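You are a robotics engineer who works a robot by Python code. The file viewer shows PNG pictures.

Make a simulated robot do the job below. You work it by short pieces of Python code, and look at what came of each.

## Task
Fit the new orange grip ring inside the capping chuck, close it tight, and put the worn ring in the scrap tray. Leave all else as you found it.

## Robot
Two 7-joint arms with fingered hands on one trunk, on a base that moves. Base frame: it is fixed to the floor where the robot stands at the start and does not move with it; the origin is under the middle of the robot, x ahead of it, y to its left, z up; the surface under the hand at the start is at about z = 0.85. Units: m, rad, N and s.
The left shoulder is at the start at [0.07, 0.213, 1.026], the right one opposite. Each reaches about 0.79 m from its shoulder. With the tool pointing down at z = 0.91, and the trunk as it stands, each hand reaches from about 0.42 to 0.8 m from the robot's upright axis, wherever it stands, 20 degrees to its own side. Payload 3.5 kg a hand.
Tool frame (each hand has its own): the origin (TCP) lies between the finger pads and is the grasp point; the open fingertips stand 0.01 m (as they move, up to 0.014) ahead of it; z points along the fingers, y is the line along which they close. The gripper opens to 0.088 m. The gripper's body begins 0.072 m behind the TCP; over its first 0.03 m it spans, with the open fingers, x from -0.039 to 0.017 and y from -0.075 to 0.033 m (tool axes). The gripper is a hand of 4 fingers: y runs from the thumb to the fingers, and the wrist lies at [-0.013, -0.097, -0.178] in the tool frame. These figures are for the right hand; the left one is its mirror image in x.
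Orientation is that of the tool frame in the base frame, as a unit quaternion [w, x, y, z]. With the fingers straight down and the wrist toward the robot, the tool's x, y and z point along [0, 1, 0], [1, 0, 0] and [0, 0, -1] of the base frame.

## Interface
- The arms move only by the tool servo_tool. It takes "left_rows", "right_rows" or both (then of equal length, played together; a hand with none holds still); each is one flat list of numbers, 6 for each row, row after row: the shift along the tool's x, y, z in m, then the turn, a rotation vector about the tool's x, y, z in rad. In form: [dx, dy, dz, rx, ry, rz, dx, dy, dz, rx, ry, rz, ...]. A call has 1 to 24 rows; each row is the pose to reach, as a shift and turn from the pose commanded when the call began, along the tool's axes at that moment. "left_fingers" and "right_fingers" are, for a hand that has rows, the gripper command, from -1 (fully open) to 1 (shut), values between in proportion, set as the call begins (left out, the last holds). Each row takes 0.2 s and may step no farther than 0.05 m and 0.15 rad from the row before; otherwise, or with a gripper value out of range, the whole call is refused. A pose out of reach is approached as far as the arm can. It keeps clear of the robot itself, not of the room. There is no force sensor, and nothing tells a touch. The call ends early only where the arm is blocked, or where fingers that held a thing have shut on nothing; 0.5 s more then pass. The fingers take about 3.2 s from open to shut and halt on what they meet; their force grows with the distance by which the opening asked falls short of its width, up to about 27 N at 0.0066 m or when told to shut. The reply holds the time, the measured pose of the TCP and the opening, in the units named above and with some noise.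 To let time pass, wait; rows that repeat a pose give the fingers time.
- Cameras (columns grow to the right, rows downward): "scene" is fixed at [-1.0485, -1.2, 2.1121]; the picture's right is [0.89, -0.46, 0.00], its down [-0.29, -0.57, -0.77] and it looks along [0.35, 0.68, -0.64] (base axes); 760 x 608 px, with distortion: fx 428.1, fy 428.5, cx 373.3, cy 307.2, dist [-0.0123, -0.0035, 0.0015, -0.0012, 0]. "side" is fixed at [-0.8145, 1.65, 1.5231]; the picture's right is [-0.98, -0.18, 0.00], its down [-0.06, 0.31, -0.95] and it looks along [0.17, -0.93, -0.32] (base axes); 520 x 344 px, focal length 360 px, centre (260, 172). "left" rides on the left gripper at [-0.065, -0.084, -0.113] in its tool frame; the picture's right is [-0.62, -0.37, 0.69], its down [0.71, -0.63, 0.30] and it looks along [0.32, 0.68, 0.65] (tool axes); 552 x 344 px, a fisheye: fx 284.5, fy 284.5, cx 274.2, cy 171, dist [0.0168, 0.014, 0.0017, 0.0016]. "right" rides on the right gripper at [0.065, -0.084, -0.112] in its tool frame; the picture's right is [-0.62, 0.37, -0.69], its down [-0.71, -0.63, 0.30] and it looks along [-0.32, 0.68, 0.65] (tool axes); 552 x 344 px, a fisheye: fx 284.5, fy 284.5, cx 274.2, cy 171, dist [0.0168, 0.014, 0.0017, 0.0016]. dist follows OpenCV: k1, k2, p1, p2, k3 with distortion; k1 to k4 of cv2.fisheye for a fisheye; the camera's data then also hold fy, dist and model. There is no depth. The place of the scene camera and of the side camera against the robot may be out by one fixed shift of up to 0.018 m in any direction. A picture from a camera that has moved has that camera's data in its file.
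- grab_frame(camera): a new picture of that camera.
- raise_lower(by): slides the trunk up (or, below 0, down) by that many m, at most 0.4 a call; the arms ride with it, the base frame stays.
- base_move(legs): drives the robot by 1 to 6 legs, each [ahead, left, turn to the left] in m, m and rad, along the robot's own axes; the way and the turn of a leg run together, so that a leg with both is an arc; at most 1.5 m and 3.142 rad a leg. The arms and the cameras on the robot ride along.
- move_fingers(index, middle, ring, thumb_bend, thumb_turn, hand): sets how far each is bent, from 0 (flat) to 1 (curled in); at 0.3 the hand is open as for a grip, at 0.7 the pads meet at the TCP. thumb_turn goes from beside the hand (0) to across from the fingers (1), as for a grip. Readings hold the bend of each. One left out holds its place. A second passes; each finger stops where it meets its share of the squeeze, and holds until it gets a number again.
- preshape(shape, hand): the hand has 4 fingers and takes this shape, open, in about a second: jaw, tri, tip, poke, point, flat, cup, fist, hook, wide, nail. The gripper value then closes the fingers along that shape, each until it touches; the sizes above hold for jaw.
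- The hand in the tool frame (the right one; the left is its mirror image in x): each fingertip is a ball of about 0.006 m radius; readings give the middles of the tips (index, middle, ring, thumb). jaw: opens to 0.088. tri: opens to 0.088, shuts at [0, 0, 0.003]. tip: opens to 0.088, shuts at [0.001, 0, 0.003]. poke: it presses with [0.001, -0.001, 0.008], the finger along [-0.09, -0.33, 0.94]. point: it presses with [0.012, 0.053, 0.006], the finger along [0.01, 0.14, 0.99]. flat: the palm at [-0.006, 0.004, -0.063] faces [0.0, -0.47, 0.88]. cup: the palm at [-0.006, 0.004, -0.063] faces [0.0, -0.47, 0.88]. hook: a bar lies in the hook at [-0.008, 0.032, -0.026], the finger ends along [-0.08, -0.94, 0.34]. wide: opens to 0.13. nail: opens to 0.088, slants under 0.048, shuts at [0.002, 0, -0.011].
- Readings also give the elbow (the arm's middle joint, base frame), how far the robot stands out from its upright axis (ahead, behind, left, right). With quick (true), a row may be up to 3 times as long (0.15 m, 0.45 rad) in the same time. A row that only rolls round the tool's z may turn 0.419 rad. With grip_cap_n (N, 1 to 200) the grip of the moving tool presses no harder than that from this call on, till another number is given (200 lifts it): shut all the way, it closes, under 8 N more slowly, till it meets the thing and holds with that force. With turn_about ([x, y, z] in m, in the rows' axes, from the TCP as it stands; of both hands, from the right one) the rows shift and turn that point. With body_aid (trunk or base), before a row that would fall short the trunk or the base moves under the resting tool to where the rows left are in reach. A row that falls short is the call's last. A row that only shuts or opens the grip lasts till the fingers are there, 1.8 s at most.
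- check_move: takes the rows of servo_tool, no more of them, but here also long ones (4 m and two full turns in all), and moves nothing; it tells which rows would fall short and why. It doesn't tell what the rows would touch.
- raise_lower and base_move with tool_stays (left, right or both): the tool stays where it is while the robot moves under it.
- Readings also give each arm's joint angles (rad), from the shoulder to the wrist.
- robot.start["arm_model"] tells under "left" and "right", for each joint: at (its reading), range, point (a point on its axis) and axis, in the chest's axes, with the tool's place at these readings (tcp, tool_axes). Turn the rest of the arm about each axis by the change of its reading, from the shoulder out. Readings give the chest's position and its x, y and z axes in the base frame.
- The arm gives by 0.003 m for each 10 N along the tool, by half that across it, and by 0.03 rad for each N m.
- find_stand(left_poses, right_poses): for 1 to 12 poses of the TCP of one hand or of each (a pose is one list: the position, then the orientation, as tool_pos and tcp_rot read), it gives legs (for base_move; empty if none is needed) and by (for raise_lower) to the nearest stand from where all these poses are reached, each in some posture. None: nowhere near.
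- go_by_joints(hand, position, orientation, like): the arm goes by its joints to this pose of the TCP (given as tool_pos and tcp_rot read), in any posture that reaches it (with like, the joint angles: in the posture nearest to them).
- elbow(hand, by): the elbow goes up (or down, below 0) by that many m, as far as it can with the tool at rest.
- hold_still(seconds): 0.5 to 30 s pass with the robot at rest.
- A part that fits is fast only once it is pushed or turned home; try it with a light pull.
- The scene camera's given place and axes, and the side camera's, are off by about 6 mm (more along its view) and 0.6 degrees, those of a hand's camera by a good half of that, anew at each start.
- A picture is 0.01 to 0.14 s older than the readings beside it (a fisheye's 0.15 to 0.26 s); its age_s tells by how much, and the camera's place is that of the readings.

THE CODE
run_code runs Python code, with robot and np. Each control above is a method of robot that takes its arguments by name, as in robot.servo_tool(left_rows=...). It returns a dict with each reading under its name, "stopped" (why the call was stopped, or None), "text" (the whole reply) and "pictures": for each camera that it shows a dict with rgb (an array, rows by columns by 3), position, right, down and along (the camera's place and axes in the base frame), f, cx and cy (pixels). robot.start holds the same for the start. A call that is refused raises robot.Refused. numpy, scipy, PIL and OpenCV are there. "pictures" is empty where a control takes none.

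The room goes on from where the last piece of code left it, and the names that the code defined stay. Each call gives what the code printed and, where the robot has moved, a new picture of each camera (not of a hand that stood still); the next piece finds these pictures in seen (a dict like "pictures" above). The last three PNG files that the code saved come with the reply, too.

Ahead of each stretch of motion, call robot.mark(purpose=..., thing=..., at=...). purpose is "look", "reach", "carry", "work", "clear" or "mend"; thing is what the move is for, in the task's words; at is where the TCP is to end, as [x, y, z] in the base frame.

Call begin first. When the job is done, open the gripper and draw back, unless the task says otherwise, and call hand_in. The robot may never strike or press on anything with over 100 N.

Request:
begin()

```text
The code runs in /workdir/runs/start0.
t: 0.0
left_tool_pos: [0.4672, 0.1937, 1.1247]
left_tcp_rot: [-0.001, 0.707, 0.707, 0.0]
left_opening: 0.0877
left_shape: jaw
left_bend: [0.3, 0.3, 0.3, 0.3, 0.97]
left_fingertips: [[-0.0058, 0.05, 0.0019], [0.0089, 0.0506, 0.0028], [0.0226, 0.0497, -0.0006], [-0.0001, -0.0503, 0.0004]]
left_joint angles: [2.964, 0.49, 0.805, 1.726, 1.115, -0.579, -0.454]
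left_elbow: [0.1379, 0.3343, 1.2883]
right_tool_pos: [0.5107, -0.235, 1.0753]
right_tcp_rot: [-0.001, 0.707, 0.707, -0.001]
right_opening: 0.0876
right_shape: jaw
right_bend: [0.3, 0.3, 0.3, 0.3, 0.97]
right_fingertips: [[0.0045, 0.0491, 0.0022], [-0.0089, 0.0506, 0.0028], [-0.023, 0.0493, -0.0002], [0.0, -0.05, 0.0011]]
right_joint angles: [2.965, -0.248, -0.469, 1.77, -0.602, -0.56, 0.182]
right_elbow: [0.1477, -0.152, 1.3046]
trunk travel left (down, up): [-0.589, 0.251]
robot x, y, heading: [0.0008, -0.0021, -0.005]
stands out: [0.574, 0.265, 0.41, 0.301]
chest position: [0.0027, 0.0004, 1.0266]
chest axes: [[1.0, 0.0, -0.0023], [0.0, 1.0, -0.0004], [0.0023, 0.0004, 1.0]]
at 0 s; pictures: scene, right, left, side
```

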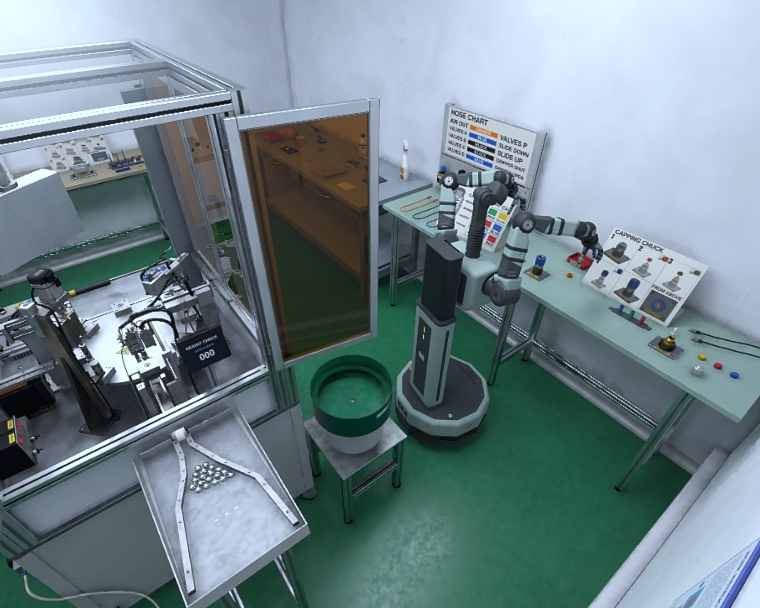

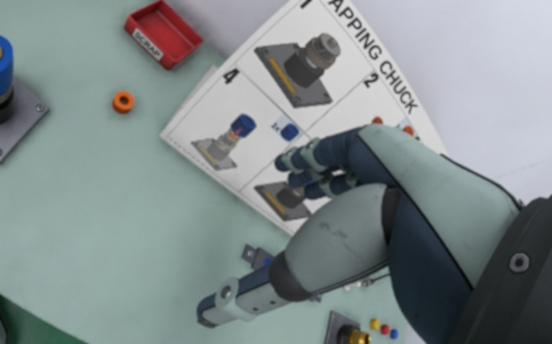

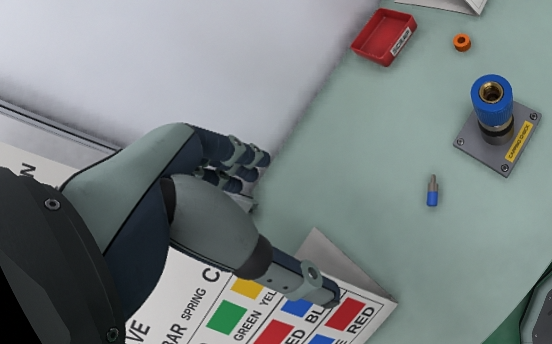

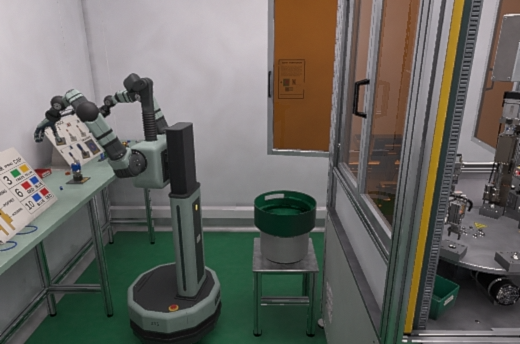

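```python
from PIL import Image
import cv2
print(robot.start.keys())
P=robot.start['pictures']
for k,v in P.items():
    print(k,{a:b for a,b in v.items() if a!='rgb'})
def crop(p,box,s,name):
    im=Image.fromarray(p['rgb']).crop(box)
    im=im.resize((int(im.width*s),int(im.height*s)),Image.LANCZOS); im.save(name)
crop(P['scene'],(500,200,760,400),5,'a.png')
crop(P['right'],(140,0,460,260),4,'b.png')
crop(P['left'],(340,0,552,220),5,'c.png')
print(robot.start['arm_model'])
```

```text
dict_keys(['stopped', 'text', 't', 'left_tool_pos', 'left_tcp_rot', 'left_opening', 'left_shape', 'left_bend', 'left_fingertips', 'left_joint angles', 'left_elbow', 'right_tool_pos', 'right_tcp_rot', 'right_opening', 'right_shape', 'right_bend', 'right_fingertips', 'right_joint angles', 'right_elbow', 'trunk travel left (down, up)', 'robot x, y, heading', 'stands out', 'chest position', 'chest axes', 'pictures', 'arm_model'])
scene {'position': array([-1.0485, -1.2   ,  2.1121]), 'right': array([ 0.8877, -0.4605,  0.    ]), 'down': array([-0.2939, -0.5666, -0.7698]), 'along': array([ 0.3545,  0.6833, -0.6383]), 'f': 428.1, 'cx': 373.3, 'cy': 307.2, 'fy': 428.5, 'dist': array([-0.0123, -0.0035,  0.0015, -0.0012,  0.    ]), 'model': 'radial', 'age_s': 0.103}
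right {'position': array([ 0.4253, -0.1696,  1.1884]), 'right': array([ 0.3691, -0.6197,  0.6927]), 'down': array([-0.6298, -0.7148, -0.3039]), 'along': array([ 0.6834, -0.324 , -0.6541]), 'f': 284.5, 'cx': 274.2, 'cy': 171.0, 'fy': 284.5, 'dist': array([0.0168, 0.014 , 0.0017, 0.0016]), 'model': 'fisheye', 'age_s': 0.181}
left {'position': array([0.3821, 0.1298, 1.2375]), 'right': array([-0.3676, -0.6205, -0.6928]), 'down': array([-0.6309,  0.7137, -0.3043]), 'along': array([ 0.6832,  0.3252, -0.6538]), 'f': 284.5, 'cx': 274.2, 'cy': 171.0, 'fy': 284.5, 'dist': array([0.0168, 0.014 , 0.0017, 0.0016]), 'model': 'fisheye', 'age_s': 0.245}
side {'position': array([-0.8145,  1.65  ,  1.5231]), 'right': array([-0.9835, -0.1809,  0.    ]), 'down': array([-0.0574,  0.312 , -0.9484]), 'along': array([ 0.1716, -0.9327, -0.3172]), 'f': 359.5, 'cx': 260.0, 'cy': 172.0, 'age_s': 0.113}
{'left': {'at': [2.96427, 0.49061, 0.80407, 1.72665, 1.11457, -0.58032, -0.45413], 'range': [[-1.15192, 2.96706], [-0.40143, 2.56563], [-2.56563, 2.56563], [0.03491, 2.51327], [-1.46608, 1.46608], [-2.00713, 2.00713], [-3.00197, 3.00197]], 'point': [[0.0676, 0.145, 0.0004], [0.0676, 0.2125, 0.0004], [0.0812, 0.2542, 0.0773], [0.1344, 0.3331, 0.2629], [0.2993, 0.1884, 0.3055], [0.3643, 0.2058, 0.2789], [0.3975, 0.2058, 0.2351]], 'axis': [[0.0, -1.0, -0.0004], [-0.9847, -0.0001, 0.174], [-0.1535, -0.4708, -0.8688], [0.6523, 0.6121, -0.447], [0.2669, 0.3665, 0.8913], [0.3495, -0.8987, 0.2649], [-0.6048, -0.0005, 0.7964]], 'slides': [False, False, False, False, False, False, False], 'tcp': [0.4618, 0.1933, 0.1014], 'tool_axes': [[-0.0002, 1.0, 0.0005], [1.0, 0.0002, 0.0037], [0.0037, 0.0005, -1.0]]}, 'right': {'at': [2.96497, -0.24766, -0.46932, 1.77011, -0.60266, -0.5599, 0.18204], 'range': [[-1.15192,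 2.96706], [-0.40143, 2.56563], [-2.56563, 2.56563], [0.03491, 2.51327], [-1.46608, 1.46608], [-2.00713, 2.00713], [-3.00197, 3.00197]], 'point': [[0.0676, -0.1458, 0.0003], [0.0676, -0.2133, 0.0002], [0.0825, -0.1916, 0.0848], [0.1432, -0.1537, 0.2807], [0.3407, -0.2553, 0.2557], [0.4078, -0.2483, 0.2297], [0.4411, -0.2483, 0.1859]], 'axis': [[0.0, -1.0, -0.0004], [0.9849, 0.0001, -0.1734], [0.1681, 0.2448, 0.9549], [0.4075, 0.8648, -0.2934], [-0.3426, -0.1531, -0.9269], [0.1442, -0.9835, 0.1091], [0.6047, 0.0003, -0.7964]], 'slides': [False, False, False, False, False, False, False], 'tcp': [0.5053, -0.2356, 0.0522], 'tool_axes': [[-0.0001, 1.0, 0.0003], [1.0, 0.0001, 0.0036], [0.0036, 0.0003, -1.0]]}}
at 0 s; pictures: a.png, b.png, c.png
```

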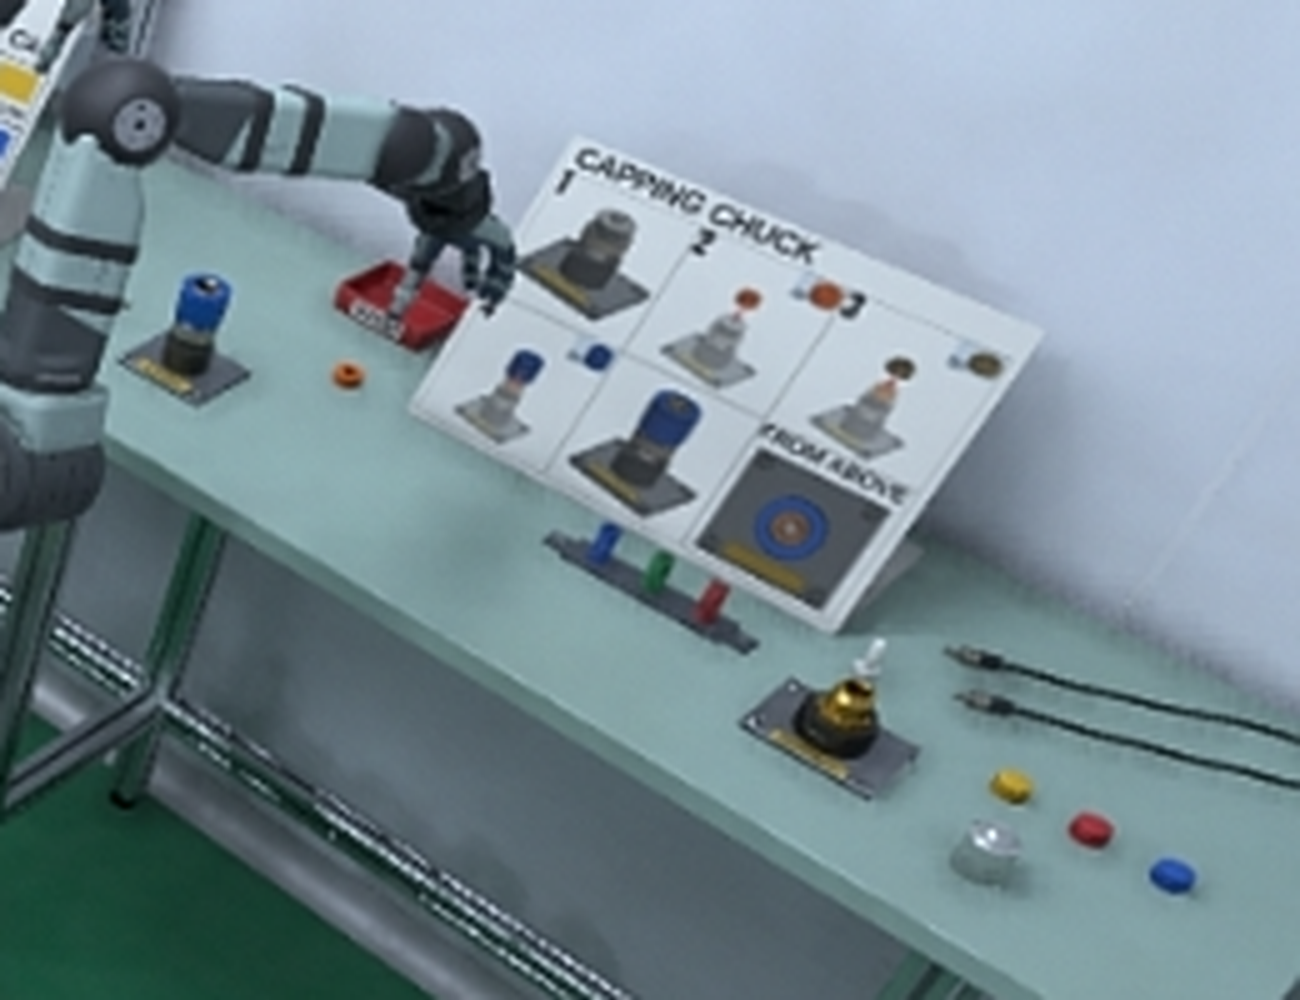

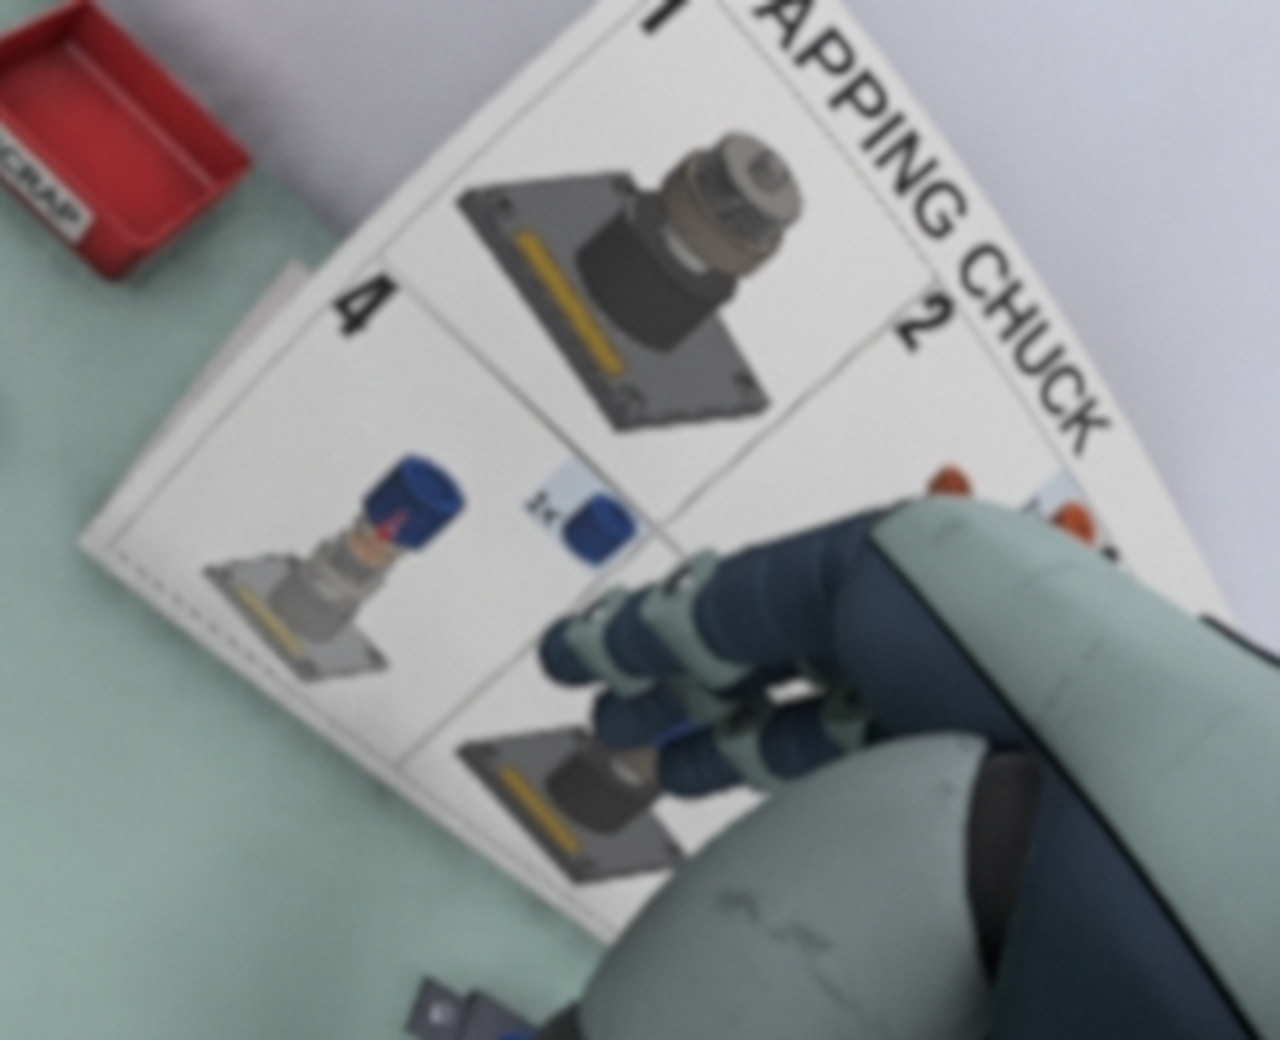

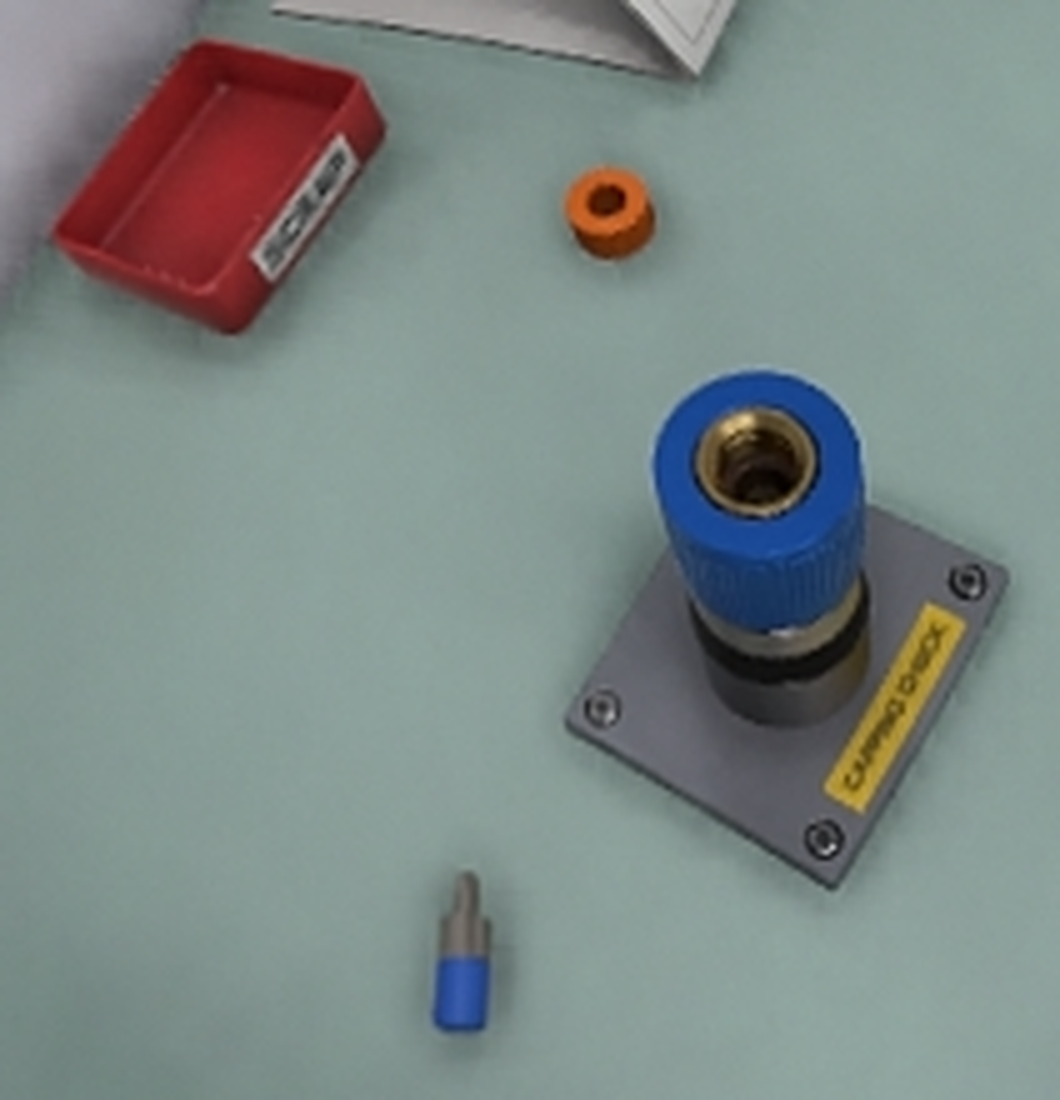

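```python
from scipy.spatial.transform import Rotation as Rot
def camR(p): return np.array([p['right'],p['down'],p['along']])
def proj(p,X):
    X=np.atleast_2d(np.array(X,float)); c=(X-p['position'])@camR(p).T
    fy=p.get('fy',p['f'])
    if p.get('model')=='fisheye':
        r=np.hypot(c[:,0],c[:,1]); th=np.arctan2(r,c[:,2]); k=p['dist']
        td=th*(1+k[0]*th**2+k[1]*th**4+k[2]*th**6+k[3]*th**8)
        s=td/np.maximum(r,1e-12)
        return np.stack([p['f']*c[:,0]*s+p['cx'],fy*c[:,1]*s+p['cy']],1)
    x=c[:,0]/c[:,2]; y=c[:,1]/c[:,2]
    if 'dist' in p:
        k1,k2,p1,p2,k3=p['dist']; r2=x*x+y*y; g=1+k1*r2+k2*r2**2+k3*r2**3
        x,y=x*g+2*p1*x*y+p2*(r2+2*x*x), y*g+p1*(r2+2*y*y)+2*p2*x*y
    return np.stack([p['f']*x+p['cx'],fy*y+p['cy']],1)
def ray(p,u,v):
    fy=p.get('fy',p['f']); x=(u-p['cx'])/p['f']; y=(v-p['cy'])/fy
    if p.get('model')=='fisheye':
        td=np.hypot(x,y); th=td; k=p['dist']
        for i in range(30): th=td/(1+k[0]*th**2+k[1]*th**4+k[2]*th**6+k[3]*th**8)
        c=np.array([np.sin(th)*x/td,np.sin(th)*y/td,np.cos(th)])
    else:
        if 'dist' in p:
            K=np.array([[p['f'],0,p['cx']],[0,fy,p['cy']],[0,0,1]])
            x,y=cv2.undistortPoints(np.array([[[u,v]]],float),K,np.array(p['dist']))[0,0]
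        c=np.array([x,y,1.]); c/=np.linalg.norm(c)
    return camR(p).T@c
def onz(p,u,v,z):
    d=ray(p,u,v); return p['position']+d*(z-p['position'][2])/d[2]
def tri(obs):
    A=np.zeros((3,3)); b=np.zeros(3)
    for p,u,v in obs:
        d=ray(p,u,v); M=np.eye(3)-np.outer(d,d); A+=M; b+=M@p['position']
    X=np.linalg.solve(A,b)
    return X,[ (proj(p,X)[0]-[u,v]).round(2) for p,u,v in obs]
def grab(cam,n=6):
    ps=[robot.grab_frame(camera=cam)['pictures'][cam] for i in range(n)]
    q=dict(ps[-1]); q['rgb']=np.mean([p['rgb'].astype(float) for p in ps],0).round().astype(np.uint8)
    for k in ['position','right','down','along']: q[k]=np.mean([p[k] for p in ps],0)
    return q
def cropg(p,box,s,name,step=10,gain=1.0,gam=1.0):
    from PIL import ImageDraw
    a=np.clip(((p['rgb']/255.)**gam)*gain*255,0,255).astype(np.uint8)
    im=Image.fromarray(a).crop(box); im=im.resize((int(im.width*s),int(im.height*s)),Image.BICUBIC)
    d=ImageDraw.Draw(im)
    for u in range((box[0]//step+1)*step,box[2],step):
        x=(u-box[0]+.5)*s; d.line([(x,0),(x,8)],fill=(255,255,0)); d.text((x+2,8),str(u),fill=(255,255,0))
    for v in range((box[1]//step+1)*step,box[3],step):
        y=(v-box[1]+.5)*s; d.line([(0,y),(8,y)],fill=(255,255,0)); d.text((10,y-4),str(v),fill=(255,255,0))
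    if name: im.save(name)
    return im
L0=grab('left'); R0=grab('right'); S0=grab('scene',10); D0=grab('side')
cropg(S0,(575,220,715,335),9,'a.png')
cropg(L0,(420,60,552,215),8,'b.png')
cropg(R0,(0,0,210,180),6,'c.png')
print(robot.grab_frame(camera='left')['text'])
```

```text
taken
at 0 s; pictures: a.png, b.png, c.png
```

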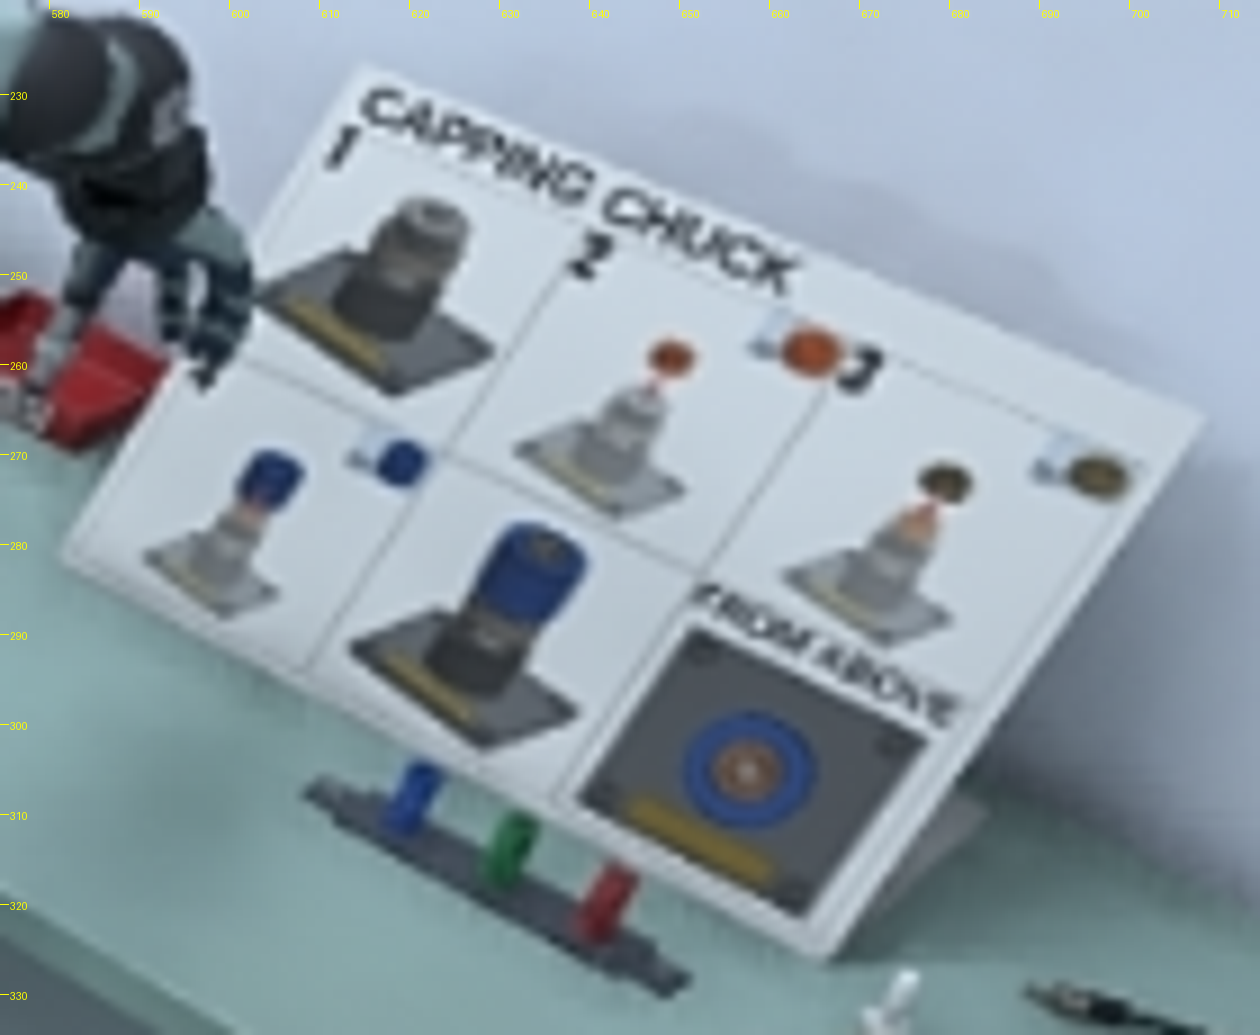

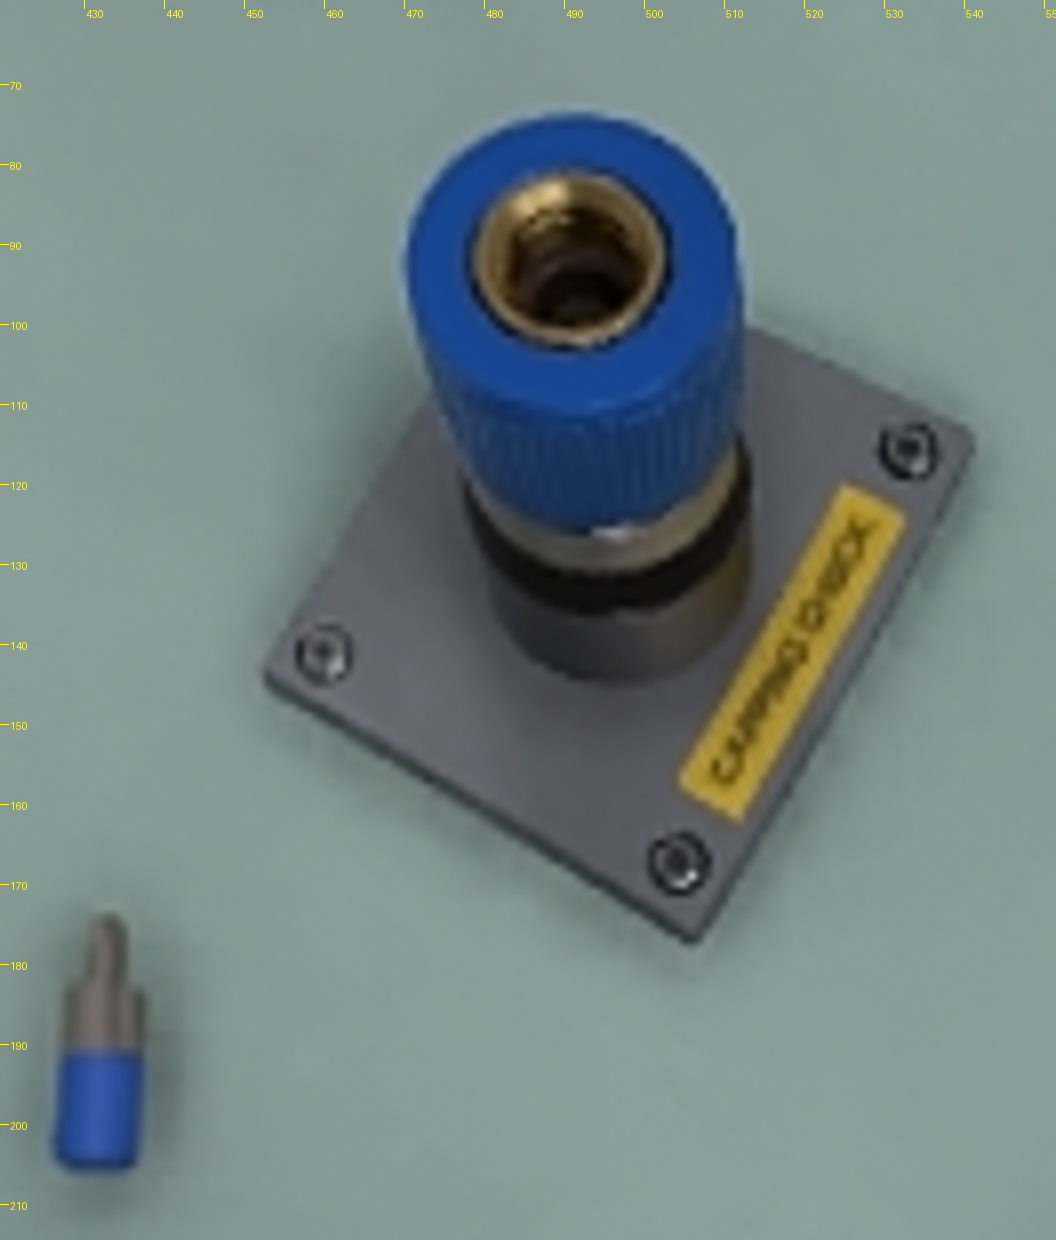

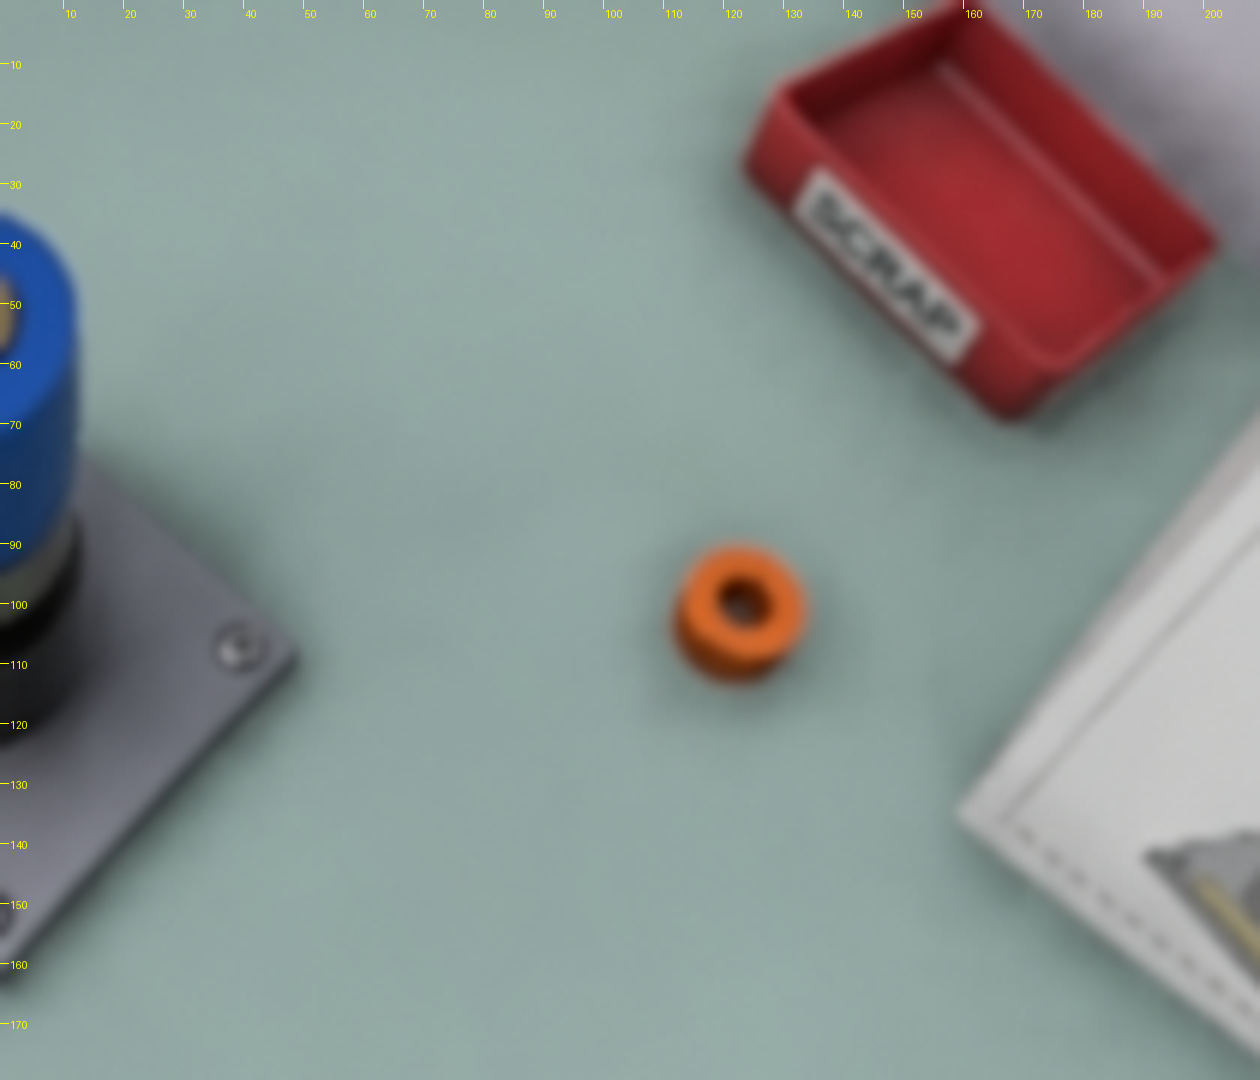

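```python
cropg(L0,(345,0,495,75),8,'a.png')
cropg(S0,(515,245,600,290),14,'b.png',step=5)
cropg(D0,(30,145,110,200),14,'c.png',step=5)
print('ring top',tri([(L0,461.0,39.6),(R0,123.3,99.7)]))
print('plate corner',tri([(L0,541.5,114),(R0,0,162.5)]))
print('screw',tri([(L0,533,115.7),(R0,-2.5,152)]))
for z in (0.85,0.855):
    for n,(u,v) in dict(s1=(460,141.2),s2=(504.3,167.3),s3=(533,115.7),tool1=(433,174),tool2=(431.5,205)).items(): print(z,n,onz(L0,u,v,z).round(4))
print('top',tri([(L0,490.8,92),(S0,540.5,256.7)]))
```

```text
ring top (array([ 0.64613278, -0.08605546,  0.85857121]), [array([2.25, 1.75]), array([ 2.34, -2.38])])
plate corner (array([ 0.47415567, -0.05172457,  0.85191749]), [array([3.16, 2.04]), array([ 2.89, -3.53])])
screw (array([ 0.48000174, -0.04122771,  0.85476541]), [array([3.89, 2.52]), array([ 3.58, -4.34])])
0.85 s1 [0.5454 0.0511 0.85  ]
0.85 s2 [0.4732 0.0385 0.85  ]
0.85 s3 [ 0.4876 -0.0431  0.85  ]
0.85 tool1 [0.5419 0.1117 0.85  ]
0.85 tool2 [0.5111 0.143  0.85  ]
0.855 s1 [0.5433 0.0521 0.855 ]
0.855 s2 [0.472  0.0396 0.855 ]
0.855 s3 [ 0.4862 -0.0409  0.855 ]
0.855 tool1 [0.5399 0.1119 0.855 ]
0.855 tool2 [0.5095 0.1429 0.855 ]
top (array([0.51219789, 0.00702289, 0.95321273]), [array([-0.36, -0.85]), array([-0.16,  0.1 ])])
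at 0 s; pictures: a.png, b.png, c.png
```

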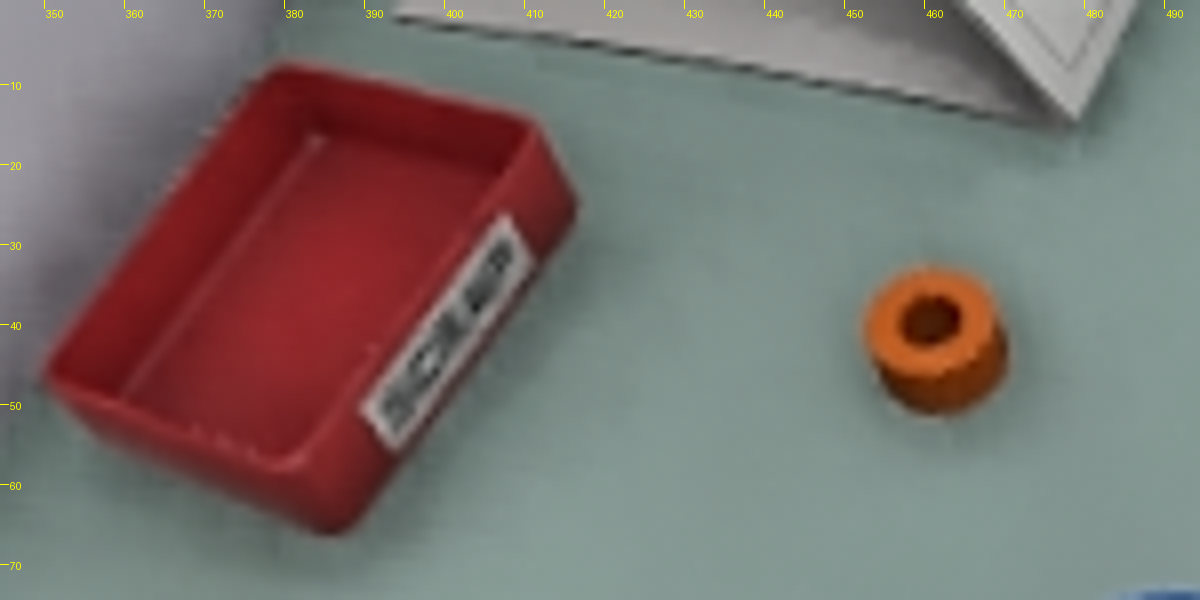

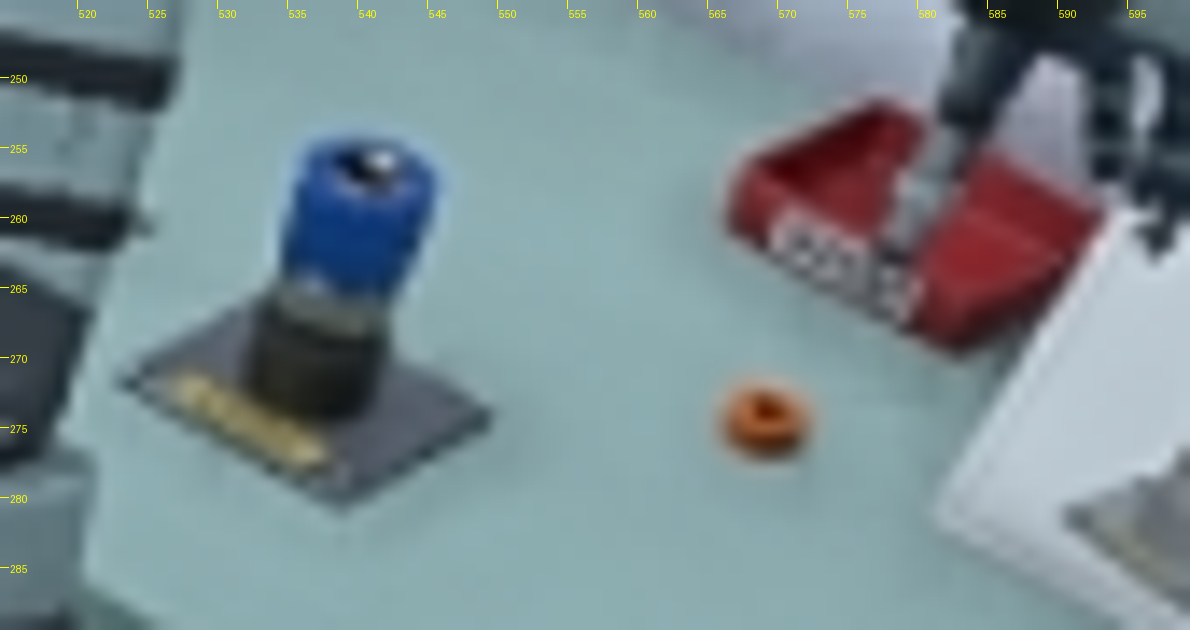

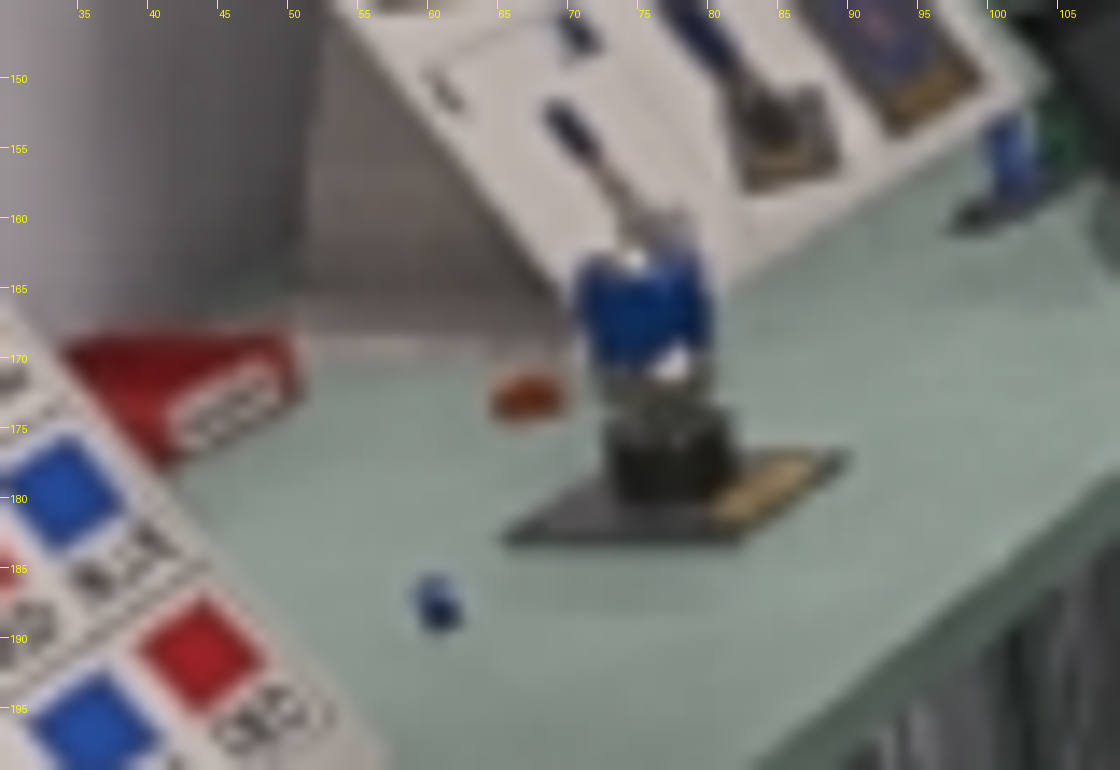

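```python
def q2R(q): return Rot.from_quat([q[1],q[2],q[3],q[0]]).as_matrix()
def R2q(R): q=Rot.from_matrix(R).as_quat(); return [q[3],q[0],q[1],q[2]]
Rd=np.array([[0,1,0],[1,0,0],[0,0,-1.]]).T
def Ryaw(deg): return Rot.from_euler('z',deg,degrees=True).as_matrix()@Rd
st=robot.start
cmd={h:(np.array(st[h+'_tool_pos']),q2R(st[h+'_tcp_rot'])) for h in('left','right')}
def rows_of(h,poses):
    p0,R0_=cmd[h]; out=[]
    for p,R in poses:
        out+=list(R0_.T@(np.array(p)-p0))+list(Rot.from_matrix(R0_.T@R).as_rotvec())
    return [float(x) for x in out]
C=np.array([0.512,0.005,0.935])
for h in('left','right'):
    for sg in(1,-1):
        poses=[(C+[0,0,.06],Ryaw(0)),(C,Ryaw(0))]+[(C,Ryaw(sg*a)) for a in range(10,180,10)]
        r=robot.check_move(**{h+'_rows':rows_of(h,poses)})
        print(h,sg,r['text'])
```

```text
left 1 left hand would fall short: row 7, 8, 9, 10, 11, 12, 13, 14, 15, 16, 17, 18, 19 (row 7: the arm would meet the robot's body; short by 0.0 m and 0.14 rad; the last pose is in reach with the trunk moved by 0.05 m; with body_aid the robot looks for a place from which the rows are in reach)
left fingertips at the last pose, as now bent (base frame): [[0.464, 0.018, 0.934], [0.46, 0.005, 0.933], [0.458, -0.009, 0.936], [0.56, -0.004, 0.935]]
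left -1 every row is in reach
left fingertips at the last pose, as now bent (base frame): [[0.462, 0.001, 0.934], [0.463, -0.013, 0.933], [0.466, -0.027, 0.936], [0.56, 0.013, 0.935]]
right 1 right hand would fall short: row 1, 2, 3, 4, 5, 6, 7, 15 (row 1: the arm would meet the robot's body; short by 0.214 m and 0.0 rad; another posture of the arm reaches the last pose; with body_aid the robot looks for a place from which the rows are in reach)
right fingertips at the last pose, as now bent (base frame): [[0.462, 0.008, 0.934], [0.463, 0.022, 0.933], [0.466, 0.036, 0.936], [0.56, -0.004, 0.935]]
right -1 right hand would fall short: row 1, 2, 3, 4, 5, 6, 7, 8, 9, 10, 11, 12, 13, 14, 15, 16, 17, 18, 19 (row 1: the arm would meet the robot's body; short by 0.214 m and 0.0 rad; the last pose is in reach with the trunk moved by 0.1 m; with body_aid the robot looks for a place from which the rows are in reach)
right fingertips at the last pose, as now bent (base frame): [[0.463, -0.009, 0.934], [0.46, 0.005, 0.933], [0.458, 0.019, 0.936], [0.56, 0.013, 0.935]]
at 0 s; pictures: scene, side
```

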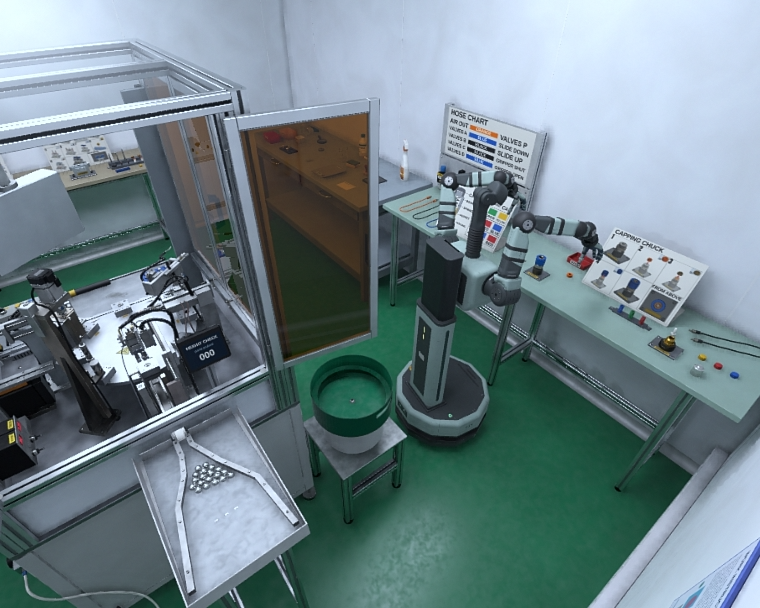

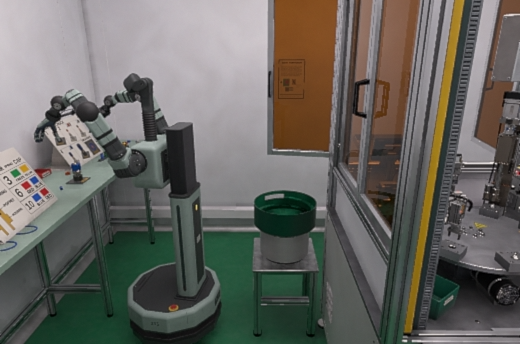

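```python
AM=robot.start['arm_model']
def fk(h,q,chest=None,axes=None):
    m=AM[h]; chest=np.array(st['chest position']) if chest is None else np.array(chest); A=np.array(st['chest axes']).T if axes is None else np.array(axes).T
    R=np.eye(3); t=np.zeros(3); pts=[]
    for i in range(7):
        a=np.array(m['axis'][i]); a/=np.linalg.norm(a); p=np.array(m['point'][i])
        pts.append(R@p+t)
        Ri=Rot.from_rotvec(a*(q[i]-m['at'][i])).as_matrix()
        t=R@(p-Ri@p)+t; R=R@Ri
    return chest+A@(R@np.array(m['tcp'])+t), A@R@np.array(m['tool_axes']).T, [chest+A@p for p in pts]
print(fk('left',st['left_joint angles'])[0])
def lin(h,way,ds=0.03,da=0.12):
    out=[]; p0,R0_=cmd[h]
    for p,R in way:
        p=np.array(p,float); rv=Rot.from_matrix(R0_.T@R).as_rotvec()
        n=max(1,int(np.ceil(max(np.linalg.norm(p-p0)/ds,np.linalg.norm(rv)/da)-1e-6)))
        for i in range(1,n+1): out.append((p0+(p-p0)*i/n,R0_@Rot.from_rotvec(rv*i/n).as_matrix()))
        p0,R0_=p,R
    return out
for yaw in (0,30,60,90):
    poses=lin('right',[(C+[0,0,.06],Ryaw(yaw)),(C,Ryaw(yaw))])
    print(yaw,len(poses),robot.check_move(right_rows=rows_of('right',poses))['text'])
    poses=lin('right',[([0.646,-0.086,0.93],Ryaw(yaw)),([0.646,-0.086,0.86],Ryaw(yaw)),([0.646,-0.086,0.96],Ryaw(yaw)),(C,Ryaw(yaw))],0.04,0.15)
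    print(' ring',yaw,len(poses),robot.check_move(right_rows=rows_of('right',poses))['text'])
poses=[(C+[0,0,.06],Ryaw(-90)),(C,Ryaw(-120))]+[(C,Ryaw(-a)) for a in range(130,180,10)]
print(robot.check_move(left_rows=rows_of('left',poses))['text'])
for n,(a,b) in dict(nl=((381,57.5),(129.5,14)),nr=((411,14.5),(176,60.5)),fr=((379,7.5),(202,40))).items():
    print(n,tri([(L0,*a),(R0,*b)]))
print('card corner',tri([(L0,479,14.5),(R0,159,135)]),'card top',tri([(S0,614.5,226.5),(D0,45,108)]))
print('left card',onz(L0,398,302,.85),onz(L0,315,227,.85))
```

```text
[0.46498626 0.19355841 1.12719285]
0 11 right hand would fall short: row 2, 3, 4, 5, 6, 7, 8, 9, 10, 11 (row 2: the arm would meet the robot's body; short by 0.017 m and 0.0 rad; another posture of the arm reaches the last pose; with body_aid the robot looks for a place from which the rows are in reach)
right fingertips at the last pose, as now bent (base frame): [[0.56, 0.01, 0.934], [0.561, -0.004, 0.933], [0.561, -0.018, 0.936], [0.461, 0.005, 0.935]]
 ring 0 17 every row is in reach
right fingertips at the last pose, as now bent (base frame): [[0.56, 0.01, 0.934], [0.561, -0.004, 0.933], [0.561, -0.018, 0.936], [0.461, 0.005, 0.935]]
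30 11 right hand would fall short: row 4 (row 4: the arm would meet the robot's body; short by 0.019 m and 0.035 rad; another posture of the arm reaches the last pose; with body_aid the robot looks for a place from which the rows are in reach)
right fingertips at the last pose, as now bent (base frame): [[0.551, 0.034, 0.934], [0.559, 0.022, 0.933], [0.566, 0.01, 0.936], [0.468, -0.02, 0.935]]
 ring 30 17 every row is in reach
right fingertips at the last pose, as now bent (base frame): [[0.551, 0.034, 0.934], [0.559, 0.022, 0.933], [0.566, 0.01, 0.936], [0.468, -0.02, 0.935]]
60 11 every row is in reach
right fingertips at the last pose, as now bent (base frame): [[0.531, 0.05, 0.934], [0.544, 0.044, 0.933], [0.556, 0.037, 0.936], [0.486, -0.039, 0.935]]
 ring 60 17 every row is in reach
right fingertips at the last pose, as now bent (base frame): [[0.531, 0.05, 0.934], [0.544, 0.044, 0.933], [0.556, 0.037, 0.936], [0.486, -0.039, 0.935]]
90 16 every row is in reach
right fingertips at the last pose, as now bent (base frame): [[0.506, 0.054, 0.934], [0.52, 0.055, 0.933], [0.534, 0.055, 0.936], [0.511, -0.045, 0.935]]
 ring 90 21 right hand would fall short: row 11, 15, 16 (row 11: the arm would meet the robot's body; short by 0.011 m and 0.07 rad; another posture of the arm reaches the last pose; with body_aid the robot looks for a place from which the rows are in reach)
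right fingertips at the last pose, as now bent (base frame): [[0.506, 0.054, 0.934], [0.52, 0.055, 0.933], [0.534, 0.055, 0.936], [0.511, -0.045, 0.935]]
every row is in reach
left fingertips at the last pose, as now bent (base frame): [[0.462, 0.001, 0.934], [0.463, -0.013, 0.933], [0.466, -0.027, 0.936], [0.56, 0.013, 0.935]]
nl (array([0.73697634, 0.02094947, 0.87991633]), [array([1.11, 0.95]), array([ 1.21, -1.07])])
nr (array([ 0.75402884, -0.08378275,  0.87501739]), [array([1.61, 1.36]), array([ 1.79, -1.59])])
fr (array([ 0.83702648, -0.07430408,  0.87491902]), [array([1.3 , 1.11]), array([ 1.45, -1.21])])
card corner (array([ 0.65866358, -0.15509849,  0.84710491]), [array([1.98, 1.51]), array([ 2.03, -2.1 ])]) card top (array([ 0.74948654, -0.16013883,  1.18569874]), [array([ 3.48, -7.8 ]), array([4.09, 5.72])])
left card [0.43790905 0.26089429 0.85      ] [0.62089221 0.3091309  0.85      ]
at 0 s; pictures: scene, side
```

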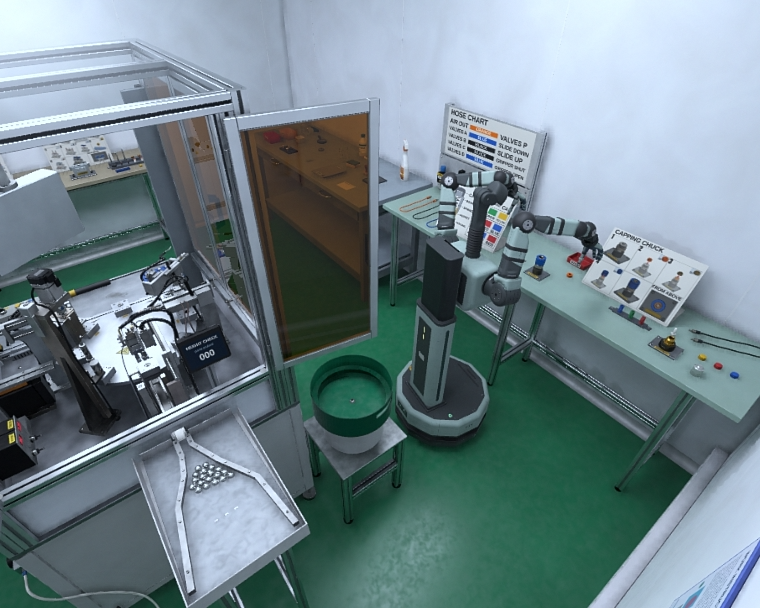

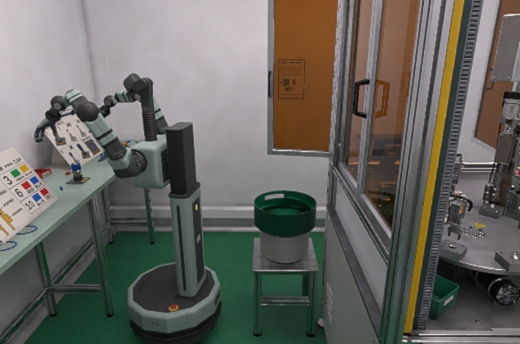

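```python
for h in cmd: cmd[h]=(cmd[h][0],Rd.copy())
last=st
def yawof(R): return np.degrees(np.arctan2(R[1,1],R[0,1]))
def show(r,hs):
    global last; last=r
    print('t',r['t'],'stopped',r['stopped'],'chest',r['chest position'])
    for h in hs:
        R=q2R(r[h+'_tcp_rot']); e=Rot.from_matrix(R@cmd[h][1].T).as_rotvec()
        print(h,'pos',r[h+'_tool_pos'],'err mm',((np.array(r[h+'_tool_pos'])-cmd[h][0])*1e3).round(1),'yaw',round(yawof(R),1),'roterr deg',np.degrees(e).round(2),'open',r[h+'_opening'],'\n  bend',r[h+'_bend'],'tips',r[h+'_fingertips'],'\n  q',r[h+'_joint angles'],'elbow',r[h+'_elbow'])
def mv(left=None,right=None,quiet=False,**kw):
    a={}; P={}
    if left is not None: a['left_rows']=rows_of('left',left); P['left']=left
    if right is not None: a['right_rows']=rows_of('right',right); P['right']=right
    r=robot.servo_tool(**a,**kw)
    for h in P: cmd[h]=(np.array(P[h][-1][0],float),P[h][-1][1])
    if r['stopped'] or 'short' in r['text']: print('!!!',r['text'])
    global last; last=r
    if not quiet: show(r,P.keys())
    return r
def chk(left=None,right=None):
    a={}
    if left is not None: a['left_rows']=rows_of('left',left)
    if right is not None: a['right_rows']=rows_of('right',right)
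    t=robot.check_move(**a)['text']; print('\n'.join(l for l in t.split('\n') if 'fingertips' not in l)); return 'short' not in t
robot.mark(purpose='reach',thing='blue sleeve of the capping chuck',at=[0.512,0.005,0.935])
r=robot.preshape(shape='tri',hand='left'); show(r,['left'])
path=lin('left',[([0.492,0.085,1.06],Ryaw(-75))],0.03,0.14)
if chk(left=path): r=mv(left=path)
L1=grab('left')
```

```text
t 0.9 stopped None chest [0.0027, 0.0004, 1.0266]
left pos [0.467, 0.1937, 1.1251] err mm [-0.2  0.   0.4] yaw 0.0 roterr deg [0.08 0.08 0.  ] open 0.0862 
  bend [0.31, 0.3, 0.92, 0.3, 0.97] tips [[-0.0066, 0.0489, 0.0029], [0.0066, 0.0496, 0.003], [0.0215, -0.0073, -0.0411], [-0.0001, -0.0503, 0.0004]] 
  q [2.965, 0.49, 0.805, 1.724, 1.115, -0.583, -0.456] elbow [0.1366, 0.3325, 1.2872]
every row is in reach
t 4.0 stopped None chest [0.0032, 0.0003, 1.0268]
left pos [0.4904, 0.0837, 1.0607] err mm [-1.6 -1.3  0.7] yaw -74.8 roterr deg [0.   0.   0.17] open 0.0862 
  bend [0.31, 0.3, 0.95, 0.3, 0.97] tips [[-0.0066, 0.0489, 0.0029], [0.0066, 0.0496, 0.003], [0.021, -0.0059, -0.046], [-0.0001, -0.0503, 0.0004]] 
  q [2.51, 0.522, 1.011, 1.511, 0.691, -0.922, -1.405] elbow [0.2436, 0.3394, 1.2297]
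at 4 s; pictures: scene, left, side
```

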